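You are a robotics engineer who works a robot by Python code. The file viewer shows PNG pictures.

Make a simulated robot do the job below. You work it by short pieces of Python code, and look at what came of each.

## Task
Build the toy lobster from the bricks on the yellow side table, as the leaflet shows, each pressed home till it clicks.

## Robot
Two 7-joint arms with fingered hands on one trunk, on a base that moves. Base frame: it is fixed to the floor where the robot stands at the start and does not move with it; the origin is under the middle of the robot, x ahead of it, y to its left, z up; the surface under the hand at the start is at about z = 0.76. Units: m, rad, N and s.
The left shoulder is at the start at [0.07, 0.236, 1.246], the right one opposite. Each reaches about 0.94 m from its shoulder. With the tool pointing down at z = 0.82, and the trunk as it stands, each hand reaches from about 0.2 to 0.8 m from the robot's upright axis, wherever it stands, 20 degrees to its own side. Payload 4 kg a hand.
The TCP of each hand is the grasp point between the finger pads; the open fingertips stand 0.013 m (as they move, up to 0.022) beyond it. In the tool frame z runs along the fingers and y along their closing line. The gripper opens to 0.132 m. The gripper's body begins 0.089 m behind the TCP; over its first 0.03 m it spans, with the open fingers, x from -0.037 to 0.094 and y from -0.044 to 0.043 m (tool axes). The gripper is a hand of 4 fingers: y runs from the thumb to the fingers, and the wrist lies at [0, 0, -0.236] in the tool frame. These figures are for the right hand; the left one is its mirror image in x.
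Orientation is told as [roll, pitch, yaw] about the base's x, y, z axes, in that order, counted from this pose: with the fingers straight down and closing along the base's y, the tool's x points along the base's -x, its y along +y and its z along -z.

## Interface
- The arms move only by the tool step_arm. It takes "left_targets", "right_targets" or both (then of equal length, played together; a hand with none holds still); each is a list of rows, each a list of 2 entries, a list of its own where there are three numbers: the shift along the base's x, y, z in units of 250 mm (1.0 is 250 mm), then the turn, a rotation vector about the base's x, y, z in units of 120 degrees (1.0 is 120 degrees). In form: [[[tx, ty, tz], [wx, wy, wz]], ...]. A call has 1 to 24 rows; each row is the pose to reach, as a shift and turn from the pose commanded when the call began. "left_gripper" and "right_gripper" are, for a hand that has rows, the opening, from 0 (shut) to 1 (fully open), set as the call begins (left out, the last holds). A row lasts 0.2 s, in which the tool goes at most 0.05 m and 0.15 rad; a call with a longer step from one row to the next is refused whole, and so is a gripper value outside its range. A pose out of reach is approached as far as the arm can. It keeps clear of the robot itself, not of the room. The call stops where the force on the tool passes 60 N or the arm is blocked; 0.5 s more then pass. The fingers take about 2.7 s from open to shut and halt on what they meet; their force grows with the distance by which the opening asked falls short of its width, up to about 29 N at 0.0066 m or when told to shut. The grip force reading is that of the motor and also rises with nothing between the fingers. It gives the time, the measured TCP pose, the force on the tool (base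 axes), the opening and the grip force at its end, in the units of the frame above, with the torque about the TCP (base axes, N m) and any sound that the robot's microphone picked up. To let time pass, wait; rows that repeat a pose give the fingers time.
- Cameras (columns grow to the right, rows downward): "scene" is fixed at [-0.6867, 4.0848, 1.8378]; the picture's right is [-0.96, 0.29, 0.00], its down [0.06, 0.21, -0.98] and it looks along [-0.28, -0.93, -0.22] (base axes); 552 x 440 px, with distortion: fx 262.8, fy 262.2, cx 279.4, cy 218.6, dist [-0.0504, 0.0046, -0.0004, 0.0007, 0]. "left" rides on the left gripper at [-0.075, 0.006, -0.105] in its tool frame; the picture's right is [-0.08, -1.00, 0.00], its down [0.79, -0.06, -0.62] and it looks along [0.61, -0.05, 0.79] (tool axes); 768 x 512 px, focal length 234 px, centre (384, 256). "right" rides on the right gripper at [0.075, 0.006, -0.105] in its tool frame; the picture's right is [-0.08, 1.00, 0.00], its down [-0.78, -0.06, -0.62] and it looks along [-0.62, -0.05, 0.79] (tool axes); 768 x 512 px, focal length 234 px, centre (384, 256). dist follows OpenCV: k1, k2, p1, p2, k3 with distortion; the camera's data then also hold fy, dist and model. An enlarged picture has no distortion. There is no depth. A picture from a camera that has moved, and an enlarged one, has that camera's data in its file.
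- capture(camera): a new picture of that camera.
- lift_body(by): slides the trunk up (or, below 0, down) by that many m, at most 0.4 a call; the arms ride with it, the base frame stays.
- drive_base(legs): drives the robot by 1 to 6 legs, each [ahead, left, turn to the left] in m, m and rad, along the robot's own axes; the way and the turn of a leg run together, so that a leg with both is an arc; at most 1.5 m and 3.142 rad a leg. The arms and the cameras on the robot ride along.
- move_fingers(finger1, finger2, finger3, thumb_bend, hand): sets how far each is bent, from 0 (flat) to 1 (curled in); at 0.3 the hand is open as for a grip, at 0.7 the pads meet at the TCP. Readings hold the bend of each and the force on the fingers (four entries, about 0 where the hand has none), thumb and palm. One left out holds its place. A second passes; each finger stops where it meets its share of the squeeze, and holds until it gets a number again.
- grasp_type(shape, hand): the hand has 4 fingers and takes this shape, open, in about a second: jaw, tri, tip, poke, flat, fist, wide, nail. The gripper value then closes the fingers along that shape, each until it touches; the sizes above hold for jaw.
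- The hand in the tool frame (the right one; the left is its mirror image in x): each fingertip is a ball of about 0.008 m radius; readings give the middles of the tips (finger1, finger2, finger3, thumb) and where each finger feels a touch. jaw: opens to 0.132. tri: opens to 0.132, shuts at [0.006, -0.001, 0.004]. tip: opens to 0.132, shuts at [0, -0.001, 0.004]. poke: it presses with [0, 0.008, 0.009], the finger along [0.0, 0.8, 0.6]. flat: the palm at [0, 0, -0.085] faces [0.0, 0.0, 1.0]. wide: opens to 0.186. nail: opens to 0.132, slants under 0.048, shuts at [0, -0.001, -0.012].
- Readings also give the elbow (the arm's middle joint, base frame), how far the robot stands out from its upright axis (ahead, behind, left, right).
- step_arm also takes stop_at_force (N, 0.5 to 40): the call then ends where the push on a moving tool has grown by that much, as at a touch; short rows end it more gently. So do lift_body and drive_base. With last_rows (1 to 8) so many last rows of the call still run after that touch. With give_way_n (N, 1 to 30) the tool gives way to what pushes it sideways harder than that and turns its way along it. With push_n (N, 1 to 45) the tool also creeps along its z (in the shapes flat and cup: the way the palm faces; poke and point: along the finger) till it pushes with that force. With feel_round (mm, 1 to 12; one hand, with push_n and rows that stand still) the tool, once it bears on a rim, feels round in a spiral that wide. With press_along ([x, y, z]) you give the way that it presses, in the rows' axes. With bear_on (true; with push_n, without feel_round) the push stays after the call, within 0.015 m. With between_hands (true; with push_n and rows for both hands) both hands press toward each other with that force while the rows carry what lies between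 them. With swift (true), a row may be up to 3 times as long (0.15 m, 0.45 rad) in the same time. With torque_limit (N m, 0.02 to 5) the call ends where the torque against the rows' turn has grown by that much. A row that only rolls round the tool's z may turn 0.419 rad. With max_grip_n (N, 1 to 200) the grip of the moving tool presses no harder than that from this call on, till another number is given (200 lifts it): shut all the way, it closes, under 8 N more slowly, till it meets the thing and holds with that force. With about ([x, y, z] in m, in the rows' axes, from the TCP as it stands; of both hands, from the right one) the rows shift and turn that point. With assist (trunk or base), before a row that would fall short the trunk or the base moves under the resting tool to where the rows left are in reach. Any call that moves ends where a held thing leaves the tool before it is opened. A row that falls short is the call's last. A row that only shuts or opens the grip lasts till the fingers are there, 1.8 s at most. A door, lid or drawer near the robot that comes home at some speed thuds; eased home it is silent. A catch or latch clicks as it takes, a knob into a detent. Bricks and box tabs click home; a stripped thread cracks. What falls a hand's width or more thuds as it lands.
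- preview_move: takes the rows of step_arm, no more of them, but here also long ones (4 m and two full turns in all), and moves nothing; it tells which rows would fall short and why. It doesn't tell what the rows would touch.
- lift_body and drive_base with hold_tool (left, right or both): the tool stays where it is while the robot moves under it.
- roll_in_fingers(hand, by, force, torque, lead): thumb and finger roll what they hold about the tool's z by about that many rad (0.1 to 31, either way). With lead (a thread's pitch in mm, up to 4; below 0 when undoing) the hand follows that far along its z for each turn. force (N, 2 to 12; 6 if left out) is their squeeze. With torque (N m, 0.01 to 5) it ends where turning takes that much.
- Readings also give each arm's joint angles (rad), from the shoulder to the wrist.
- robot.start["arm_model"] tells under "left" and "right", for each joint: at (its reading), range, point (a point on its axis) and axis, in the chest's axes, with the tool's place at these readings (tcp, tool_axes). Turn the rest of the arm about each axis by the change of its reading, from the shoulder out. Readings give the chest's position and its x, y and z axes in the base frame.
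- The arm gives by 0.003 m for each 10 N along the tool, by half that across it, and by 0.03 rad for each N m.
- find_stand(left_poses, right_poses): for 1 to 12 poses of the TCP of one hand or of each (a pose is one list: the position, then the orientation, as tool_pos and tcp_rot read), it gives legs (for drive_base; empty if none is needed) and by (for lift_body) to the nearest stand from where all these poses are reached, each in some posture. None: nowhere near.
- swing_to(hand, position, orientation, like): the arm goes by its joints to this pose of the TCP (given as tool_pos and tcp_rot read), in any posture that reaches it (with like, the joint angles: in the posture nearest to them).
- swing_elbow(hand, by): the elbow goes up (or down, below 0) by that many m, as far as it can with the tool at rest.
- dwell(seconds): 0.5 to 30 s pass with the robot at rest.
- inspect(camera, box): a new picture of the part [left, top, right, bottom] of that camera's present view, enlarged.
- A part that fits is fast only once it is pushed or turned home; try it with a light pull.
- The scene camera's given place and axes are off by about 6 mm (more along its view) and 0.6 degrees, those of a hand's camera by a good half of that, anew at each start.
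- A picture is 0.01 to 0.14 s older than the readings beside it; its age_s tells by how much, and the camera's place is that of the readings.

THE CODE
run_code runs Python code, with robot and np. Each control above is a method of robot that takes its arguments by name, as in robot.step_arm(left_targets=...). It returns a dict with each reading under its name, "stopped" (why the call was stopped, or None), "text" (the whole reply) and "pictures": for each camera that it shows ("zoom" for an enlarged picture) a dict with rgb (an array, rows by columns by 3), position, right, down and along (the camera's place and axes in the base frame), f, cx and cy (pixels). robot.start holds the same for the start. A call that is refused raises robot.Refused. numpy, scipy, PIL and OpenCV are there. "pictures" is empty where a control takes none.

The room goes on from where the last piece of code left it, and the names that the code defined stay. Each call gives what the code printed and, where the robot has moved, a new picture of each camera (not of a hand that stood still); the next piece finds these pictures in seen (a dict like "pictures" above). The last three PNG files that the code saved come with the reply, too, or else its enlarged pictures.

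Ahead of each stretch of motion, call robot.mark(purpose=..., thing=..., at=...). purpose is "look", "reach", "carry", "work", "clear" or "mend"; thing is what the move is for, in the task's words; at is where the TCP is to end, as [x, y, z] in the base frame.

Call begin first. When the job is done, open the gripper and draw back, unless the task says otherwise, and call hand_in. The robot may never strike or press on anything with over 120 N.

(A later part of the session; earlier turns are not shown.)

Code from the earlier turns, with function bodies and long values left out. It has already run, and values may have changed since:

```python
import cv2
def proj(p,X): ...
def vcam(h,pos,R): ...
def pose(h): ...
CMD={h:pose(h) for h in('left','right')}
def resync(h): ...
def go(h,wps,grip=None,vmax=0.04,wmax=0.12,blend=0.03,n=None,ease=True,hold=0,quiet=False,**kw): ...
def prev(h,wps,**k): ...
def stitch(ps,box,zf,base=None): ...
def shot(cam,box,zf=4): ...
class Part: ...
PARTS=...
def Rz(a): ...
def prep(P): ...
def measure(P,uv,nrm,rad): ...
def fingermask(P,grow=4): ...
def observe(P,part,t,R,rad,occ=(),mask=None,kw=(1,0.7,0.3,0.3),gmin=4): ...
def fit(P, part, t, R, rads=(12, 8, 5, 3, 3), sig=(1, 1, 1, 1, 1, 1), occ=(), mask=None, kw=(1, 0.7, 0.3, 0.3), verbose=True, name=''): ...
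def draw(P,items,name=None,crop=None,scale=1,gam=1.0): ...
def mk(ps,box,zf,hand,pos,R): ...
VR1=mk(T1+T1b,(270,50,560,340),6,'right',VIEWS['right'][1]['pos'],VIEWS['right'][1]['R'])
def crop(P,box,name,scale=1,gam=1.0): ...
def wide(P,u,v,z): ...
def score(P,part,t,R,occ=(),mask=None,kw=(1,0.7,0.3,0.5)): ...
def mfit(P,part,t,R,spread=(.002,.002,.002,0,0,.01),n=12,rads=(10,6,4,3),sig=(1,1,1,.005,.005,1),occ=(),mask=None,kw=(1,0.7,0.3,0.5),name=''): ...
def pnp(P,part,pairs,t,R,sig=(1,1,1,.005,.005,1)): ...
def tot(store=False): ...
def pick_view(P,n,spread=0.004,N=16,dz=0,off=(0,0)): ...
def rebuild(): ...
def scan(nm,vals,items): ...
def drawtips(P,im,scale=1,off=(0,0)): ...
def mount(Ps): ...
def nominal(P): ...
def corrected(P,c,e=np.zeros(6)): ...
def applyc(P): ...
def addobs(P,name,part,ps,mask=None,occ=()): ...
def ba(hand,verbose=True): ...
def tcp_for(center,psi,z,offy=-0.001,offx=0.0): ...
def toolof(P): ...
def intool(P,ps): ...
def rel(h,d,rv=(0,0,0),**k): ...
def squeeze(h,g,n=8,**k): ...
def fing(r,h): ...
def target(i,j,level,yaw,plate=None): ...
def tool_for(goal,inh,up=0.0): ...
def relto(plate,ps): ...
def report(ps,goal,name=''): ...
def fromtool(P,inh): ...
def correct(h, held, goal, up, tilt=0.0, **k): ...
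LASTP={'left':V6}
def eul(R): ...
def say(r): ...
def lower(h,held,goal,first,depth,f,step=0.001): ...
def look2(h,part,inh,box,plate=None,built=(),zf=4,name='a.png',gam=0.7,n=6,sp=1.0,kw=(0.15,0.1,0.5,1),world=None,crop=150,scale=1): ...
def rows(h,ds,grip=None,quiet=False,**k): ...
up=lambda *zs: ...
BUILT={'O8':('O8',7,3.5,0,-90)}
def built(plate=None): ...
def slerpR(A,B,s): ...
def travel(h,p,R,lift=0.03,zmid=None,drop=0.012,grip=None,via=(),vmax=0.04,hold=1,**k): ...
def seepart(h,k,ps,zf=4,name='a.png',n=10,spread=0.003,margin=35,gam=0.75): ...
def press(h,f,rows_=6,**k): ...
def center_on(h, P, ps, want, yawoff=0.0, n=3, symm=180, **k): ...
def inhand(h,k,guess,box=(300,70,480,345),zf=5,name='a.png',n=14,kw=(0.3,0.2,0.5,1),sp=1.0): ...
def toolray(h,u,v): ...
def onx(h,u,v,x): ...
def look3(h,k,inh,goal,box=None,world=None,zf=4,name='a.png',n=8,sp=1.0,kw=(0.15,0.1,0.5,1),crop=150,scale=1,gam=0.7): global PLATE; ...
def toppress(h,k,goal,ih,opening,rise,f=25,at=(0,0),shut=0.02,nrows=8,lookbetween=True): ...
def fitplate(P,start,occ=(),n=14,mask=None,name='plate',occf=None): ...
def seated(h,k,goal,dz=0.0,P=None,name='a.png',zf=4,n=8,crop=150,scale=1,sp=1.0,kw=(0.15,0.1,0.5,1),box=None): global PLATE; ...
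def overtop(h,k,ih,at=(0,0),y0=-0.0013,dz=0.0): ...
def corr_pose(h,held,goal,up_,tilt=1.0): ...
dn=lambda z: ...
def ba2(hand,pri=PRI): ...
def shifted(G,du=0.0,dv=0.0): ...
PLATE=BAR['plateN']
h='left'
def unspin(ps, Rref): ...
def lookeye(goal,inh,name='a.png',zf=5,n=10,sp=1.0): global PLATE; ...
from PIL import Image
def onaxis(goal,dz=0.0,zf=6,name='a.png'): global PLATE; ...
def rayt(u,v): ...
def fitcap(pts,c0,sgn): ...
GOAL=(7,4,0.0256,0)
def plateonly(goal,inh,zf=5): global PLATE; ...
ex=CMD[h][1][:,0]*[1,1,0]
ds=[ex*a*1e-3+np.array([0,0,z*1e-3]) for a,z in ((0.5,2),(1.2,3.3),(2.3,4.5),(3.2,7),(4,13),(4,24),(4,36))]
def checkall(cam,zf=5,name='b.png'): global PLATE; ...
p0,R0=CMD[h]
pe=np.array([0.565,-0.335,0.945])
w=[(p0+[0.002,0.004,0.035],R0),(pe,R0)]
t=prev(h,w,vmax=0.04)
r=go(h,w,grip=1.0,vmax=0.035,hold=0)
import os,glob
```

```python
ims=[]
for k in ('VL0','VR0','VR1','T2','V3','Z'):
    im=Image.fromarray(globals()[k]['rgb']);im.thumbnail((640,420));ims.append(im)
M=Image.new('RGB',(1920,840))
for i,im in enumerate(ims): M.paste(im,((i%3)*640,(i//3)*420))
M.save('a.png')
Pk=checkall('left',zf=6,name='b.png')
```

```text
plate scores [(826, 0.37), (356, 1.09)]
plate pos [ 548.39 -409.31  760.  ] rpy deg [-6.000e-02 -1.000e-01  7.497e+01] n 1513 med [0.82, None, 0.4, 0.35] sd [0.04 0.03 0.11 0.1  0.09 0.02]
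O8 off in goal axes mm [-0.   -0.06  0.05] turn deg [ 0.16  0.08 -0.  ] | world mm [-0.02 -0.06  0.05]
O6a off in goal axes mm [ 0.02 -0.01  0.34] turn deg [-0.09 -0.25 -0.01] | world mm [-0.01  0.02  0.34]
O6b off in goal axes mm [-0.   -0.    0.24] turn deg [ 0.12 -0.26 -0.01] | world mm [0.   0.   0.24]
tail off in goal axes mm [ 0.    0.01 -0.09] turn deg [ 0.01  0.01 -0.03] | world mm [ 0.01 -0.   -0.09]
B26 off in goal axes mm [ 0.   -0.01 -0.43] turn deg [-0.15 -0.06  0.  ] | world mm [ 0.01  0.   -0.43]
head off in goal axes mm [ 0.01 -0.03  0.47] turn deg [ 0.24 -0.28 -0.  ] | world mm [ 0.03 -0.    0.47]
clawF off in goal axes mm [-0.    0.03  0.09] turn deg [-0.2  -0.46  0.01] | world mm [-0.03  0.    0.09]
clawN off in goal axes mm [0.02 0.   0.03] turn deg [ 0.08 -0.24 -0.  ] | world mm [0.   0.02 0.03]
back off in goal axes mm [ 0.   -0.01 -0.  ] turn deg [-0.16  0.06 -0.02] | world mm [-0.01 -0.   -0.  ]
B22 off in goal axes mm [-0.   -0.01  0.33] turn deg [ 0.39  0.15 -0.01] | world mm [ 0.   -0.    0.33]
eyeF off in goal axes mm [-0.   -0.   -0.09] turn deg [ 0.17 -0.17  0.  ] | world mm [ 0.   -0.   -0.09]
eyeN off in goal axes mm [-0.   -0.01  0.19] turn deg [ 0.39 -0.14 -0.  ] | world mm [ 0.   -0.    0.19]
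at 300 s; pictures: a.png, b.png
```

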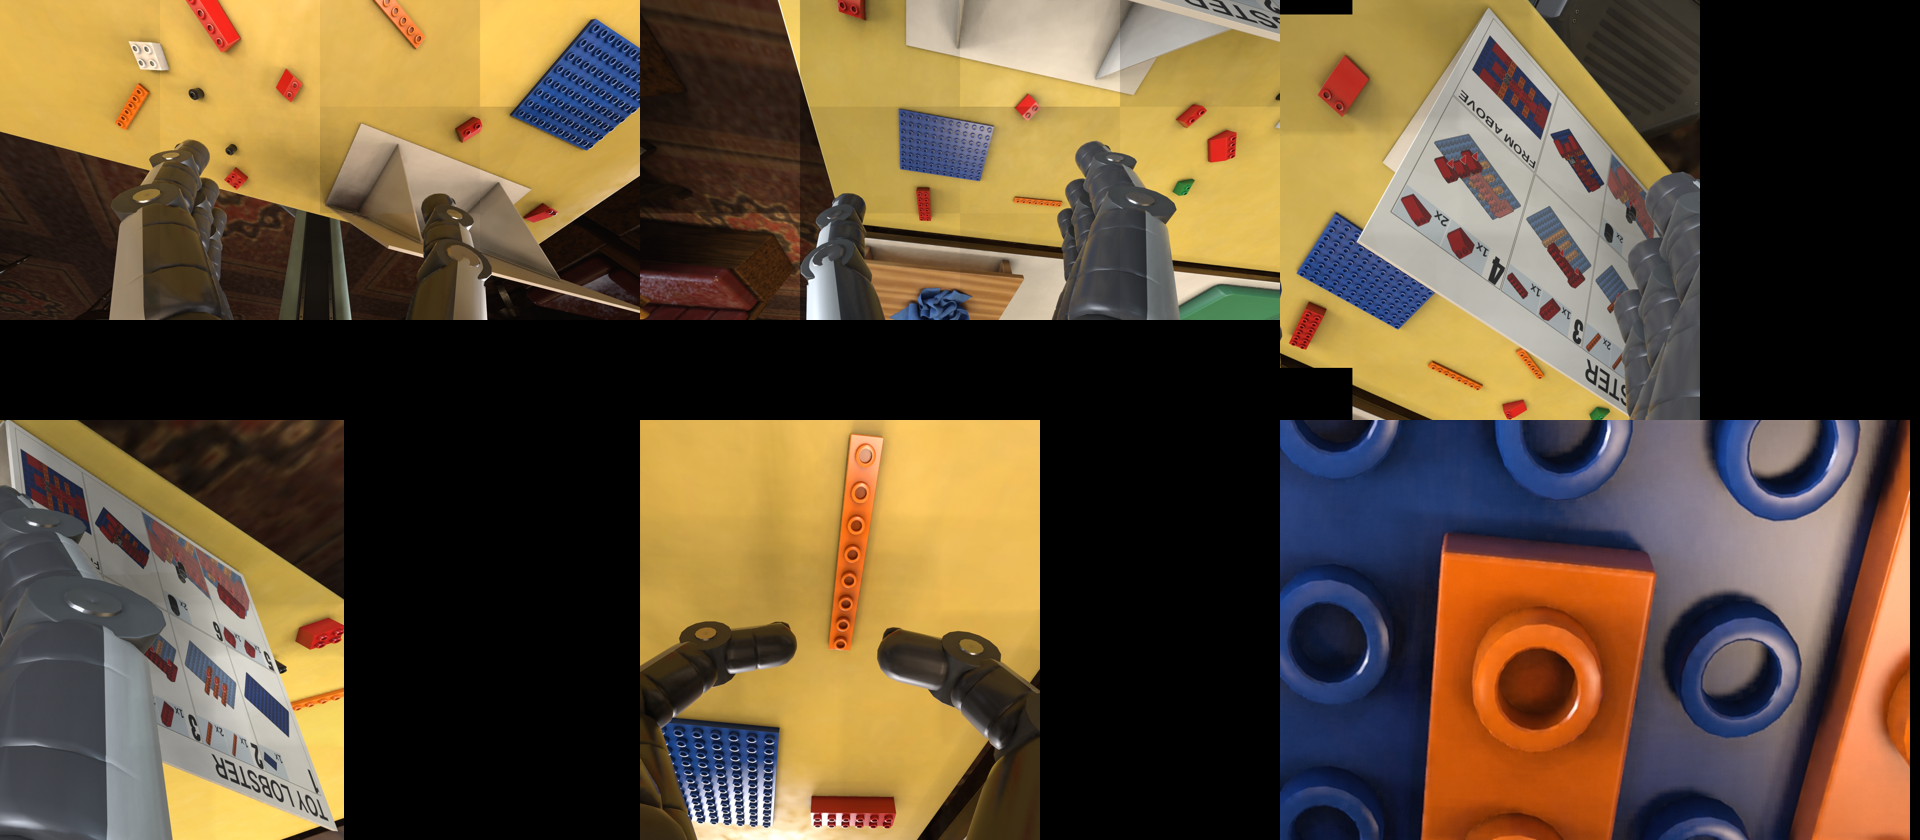

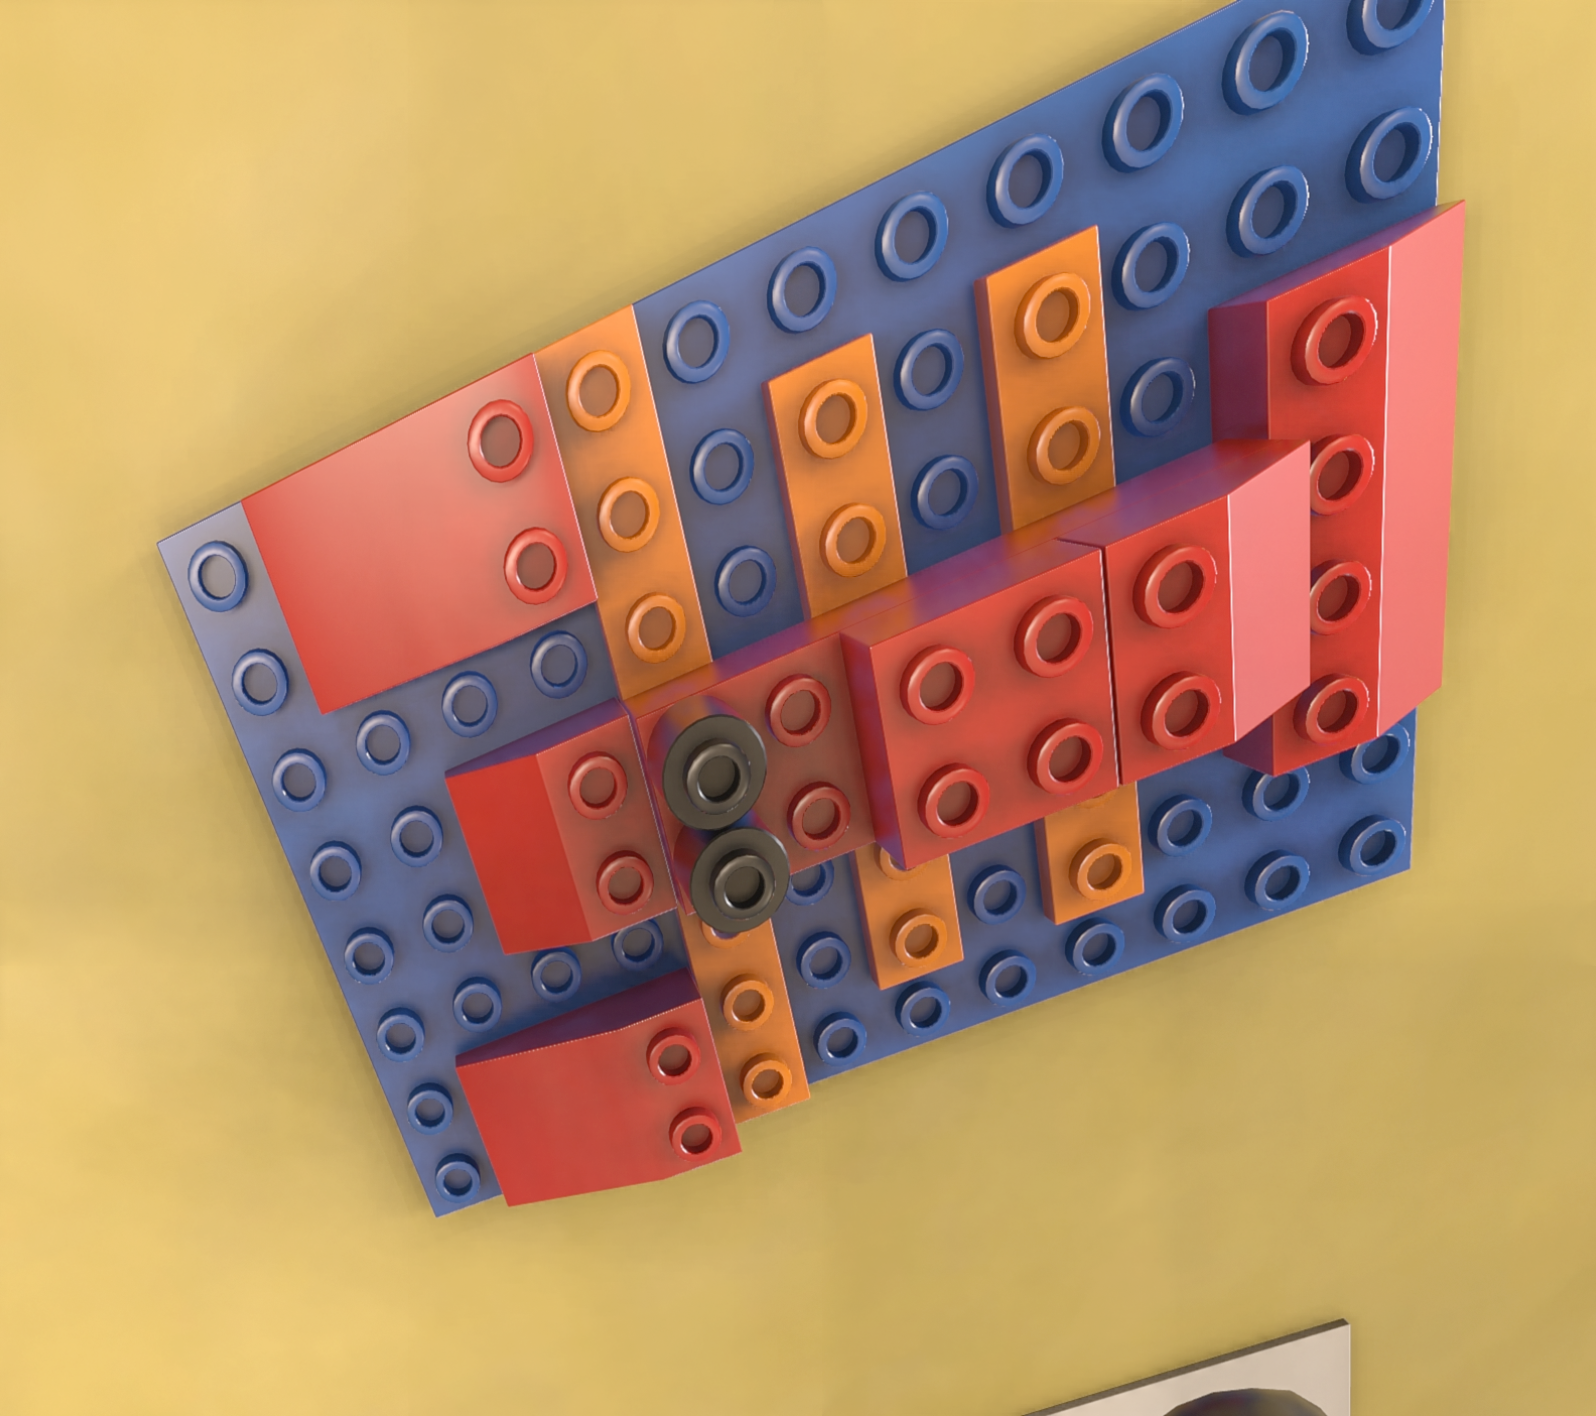

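```python
im=VR1['rgb'];s=1740/420
def warp(q,wh):
    Hm=cv2.getPerspectiveTransform(np.float32([((x-1280)*s,y*s) for x,y in q]),np.float32([(0,0),(wh[0],0),(wh[0],wh[1]),(0,wh[1])]))
    return cv2.warpPerspective((255*(im/255.)**0.6).astype(np.uint8),Hm,wh,flags=cv2.INTER_CUBIC)
a=warp([(1533,152),(1462,76),(1487,22),(1568,104)],(900,620))
b=cv2.resize(np.ascontiguousarray((255*(im/255.)**0.6).astype(np.uint8)[480:1100,1050:1650][::-1,::-1]),(900,930),interpolation=cv2.INTER_CUBIC)
Image.fromarray(np.vstack([a,b])).save('a.png')
PR=applyc(shot('right',(300,255,500,400),5));Image.fromarray((255*(PR['rgb'][::-1,::-1]/255.)**0.7).astype(np.uint8)).save('c.png')
```

```text
at 300 s; pictures: a.png, c.png
```

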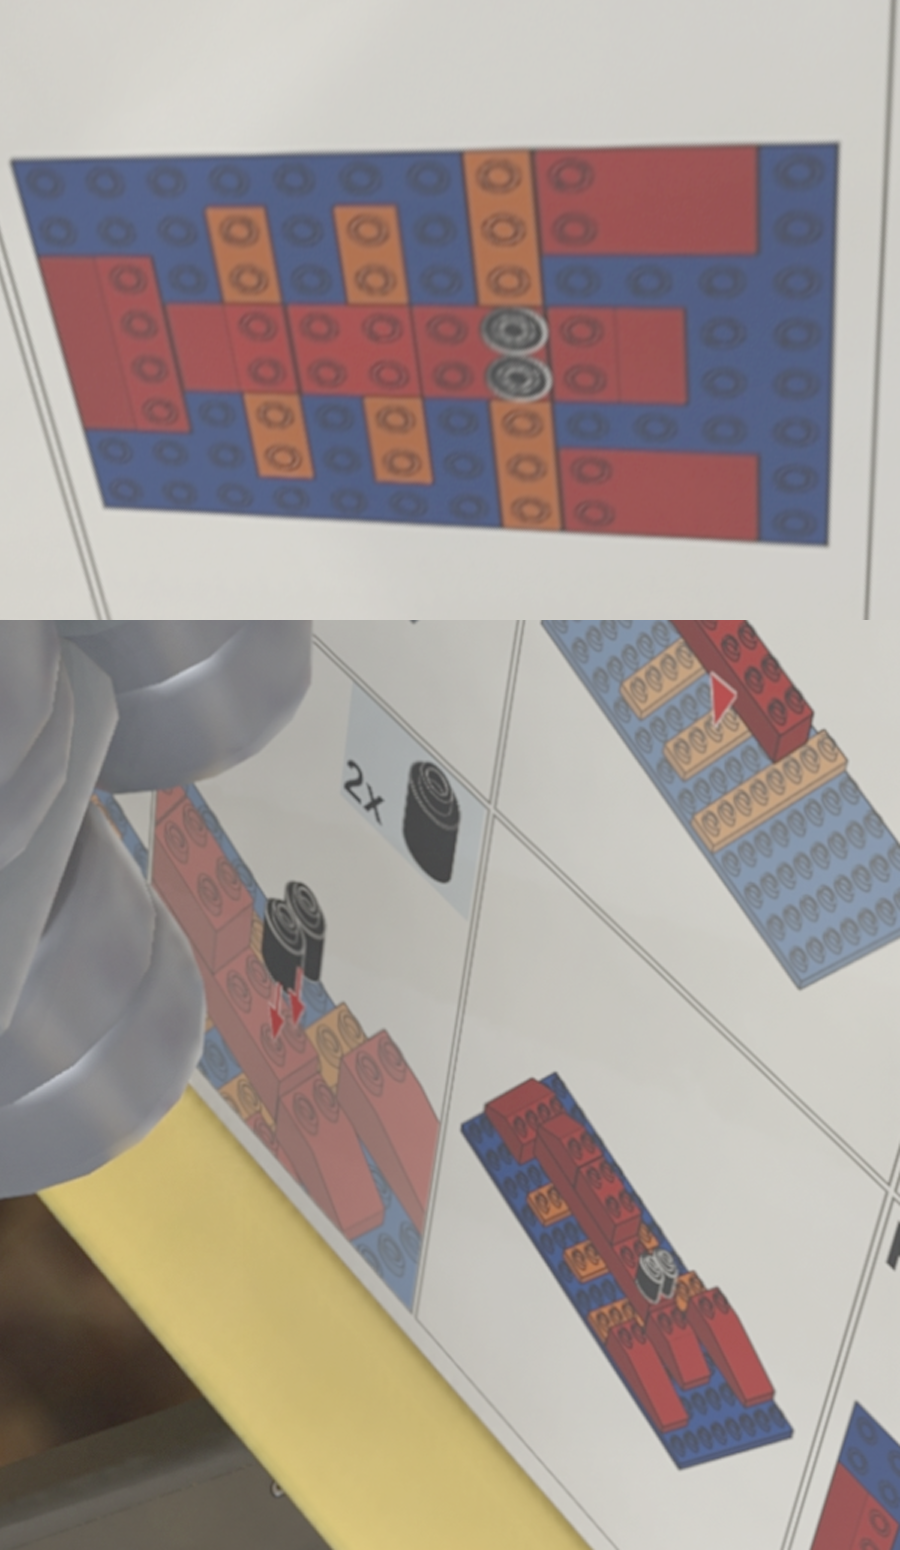

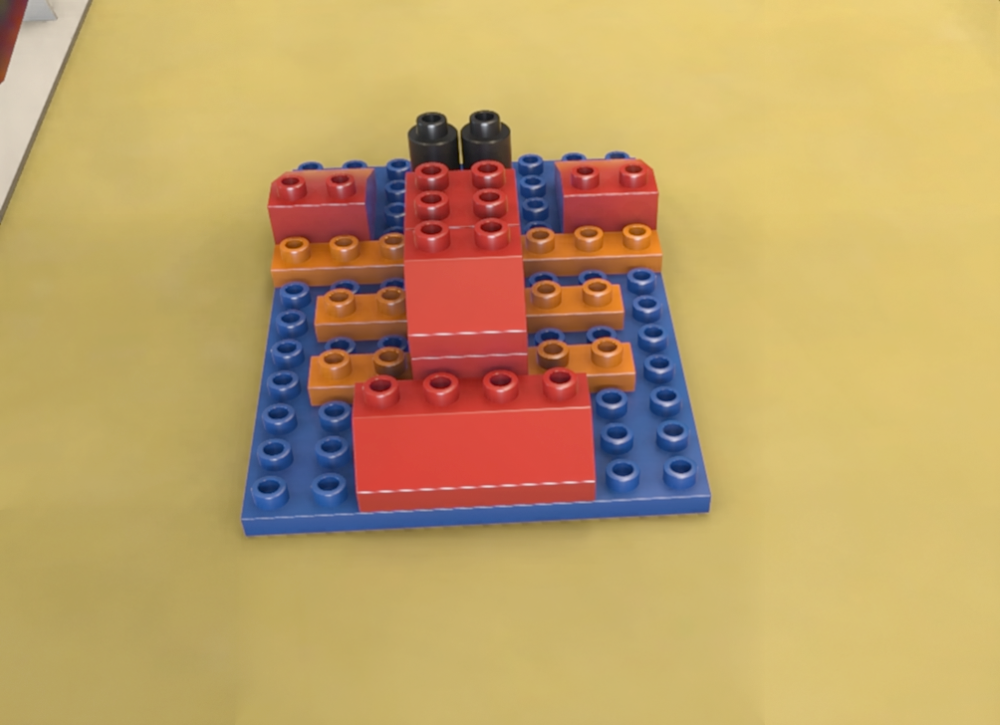

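Request:
hand_in()

```text
Handed in.
```

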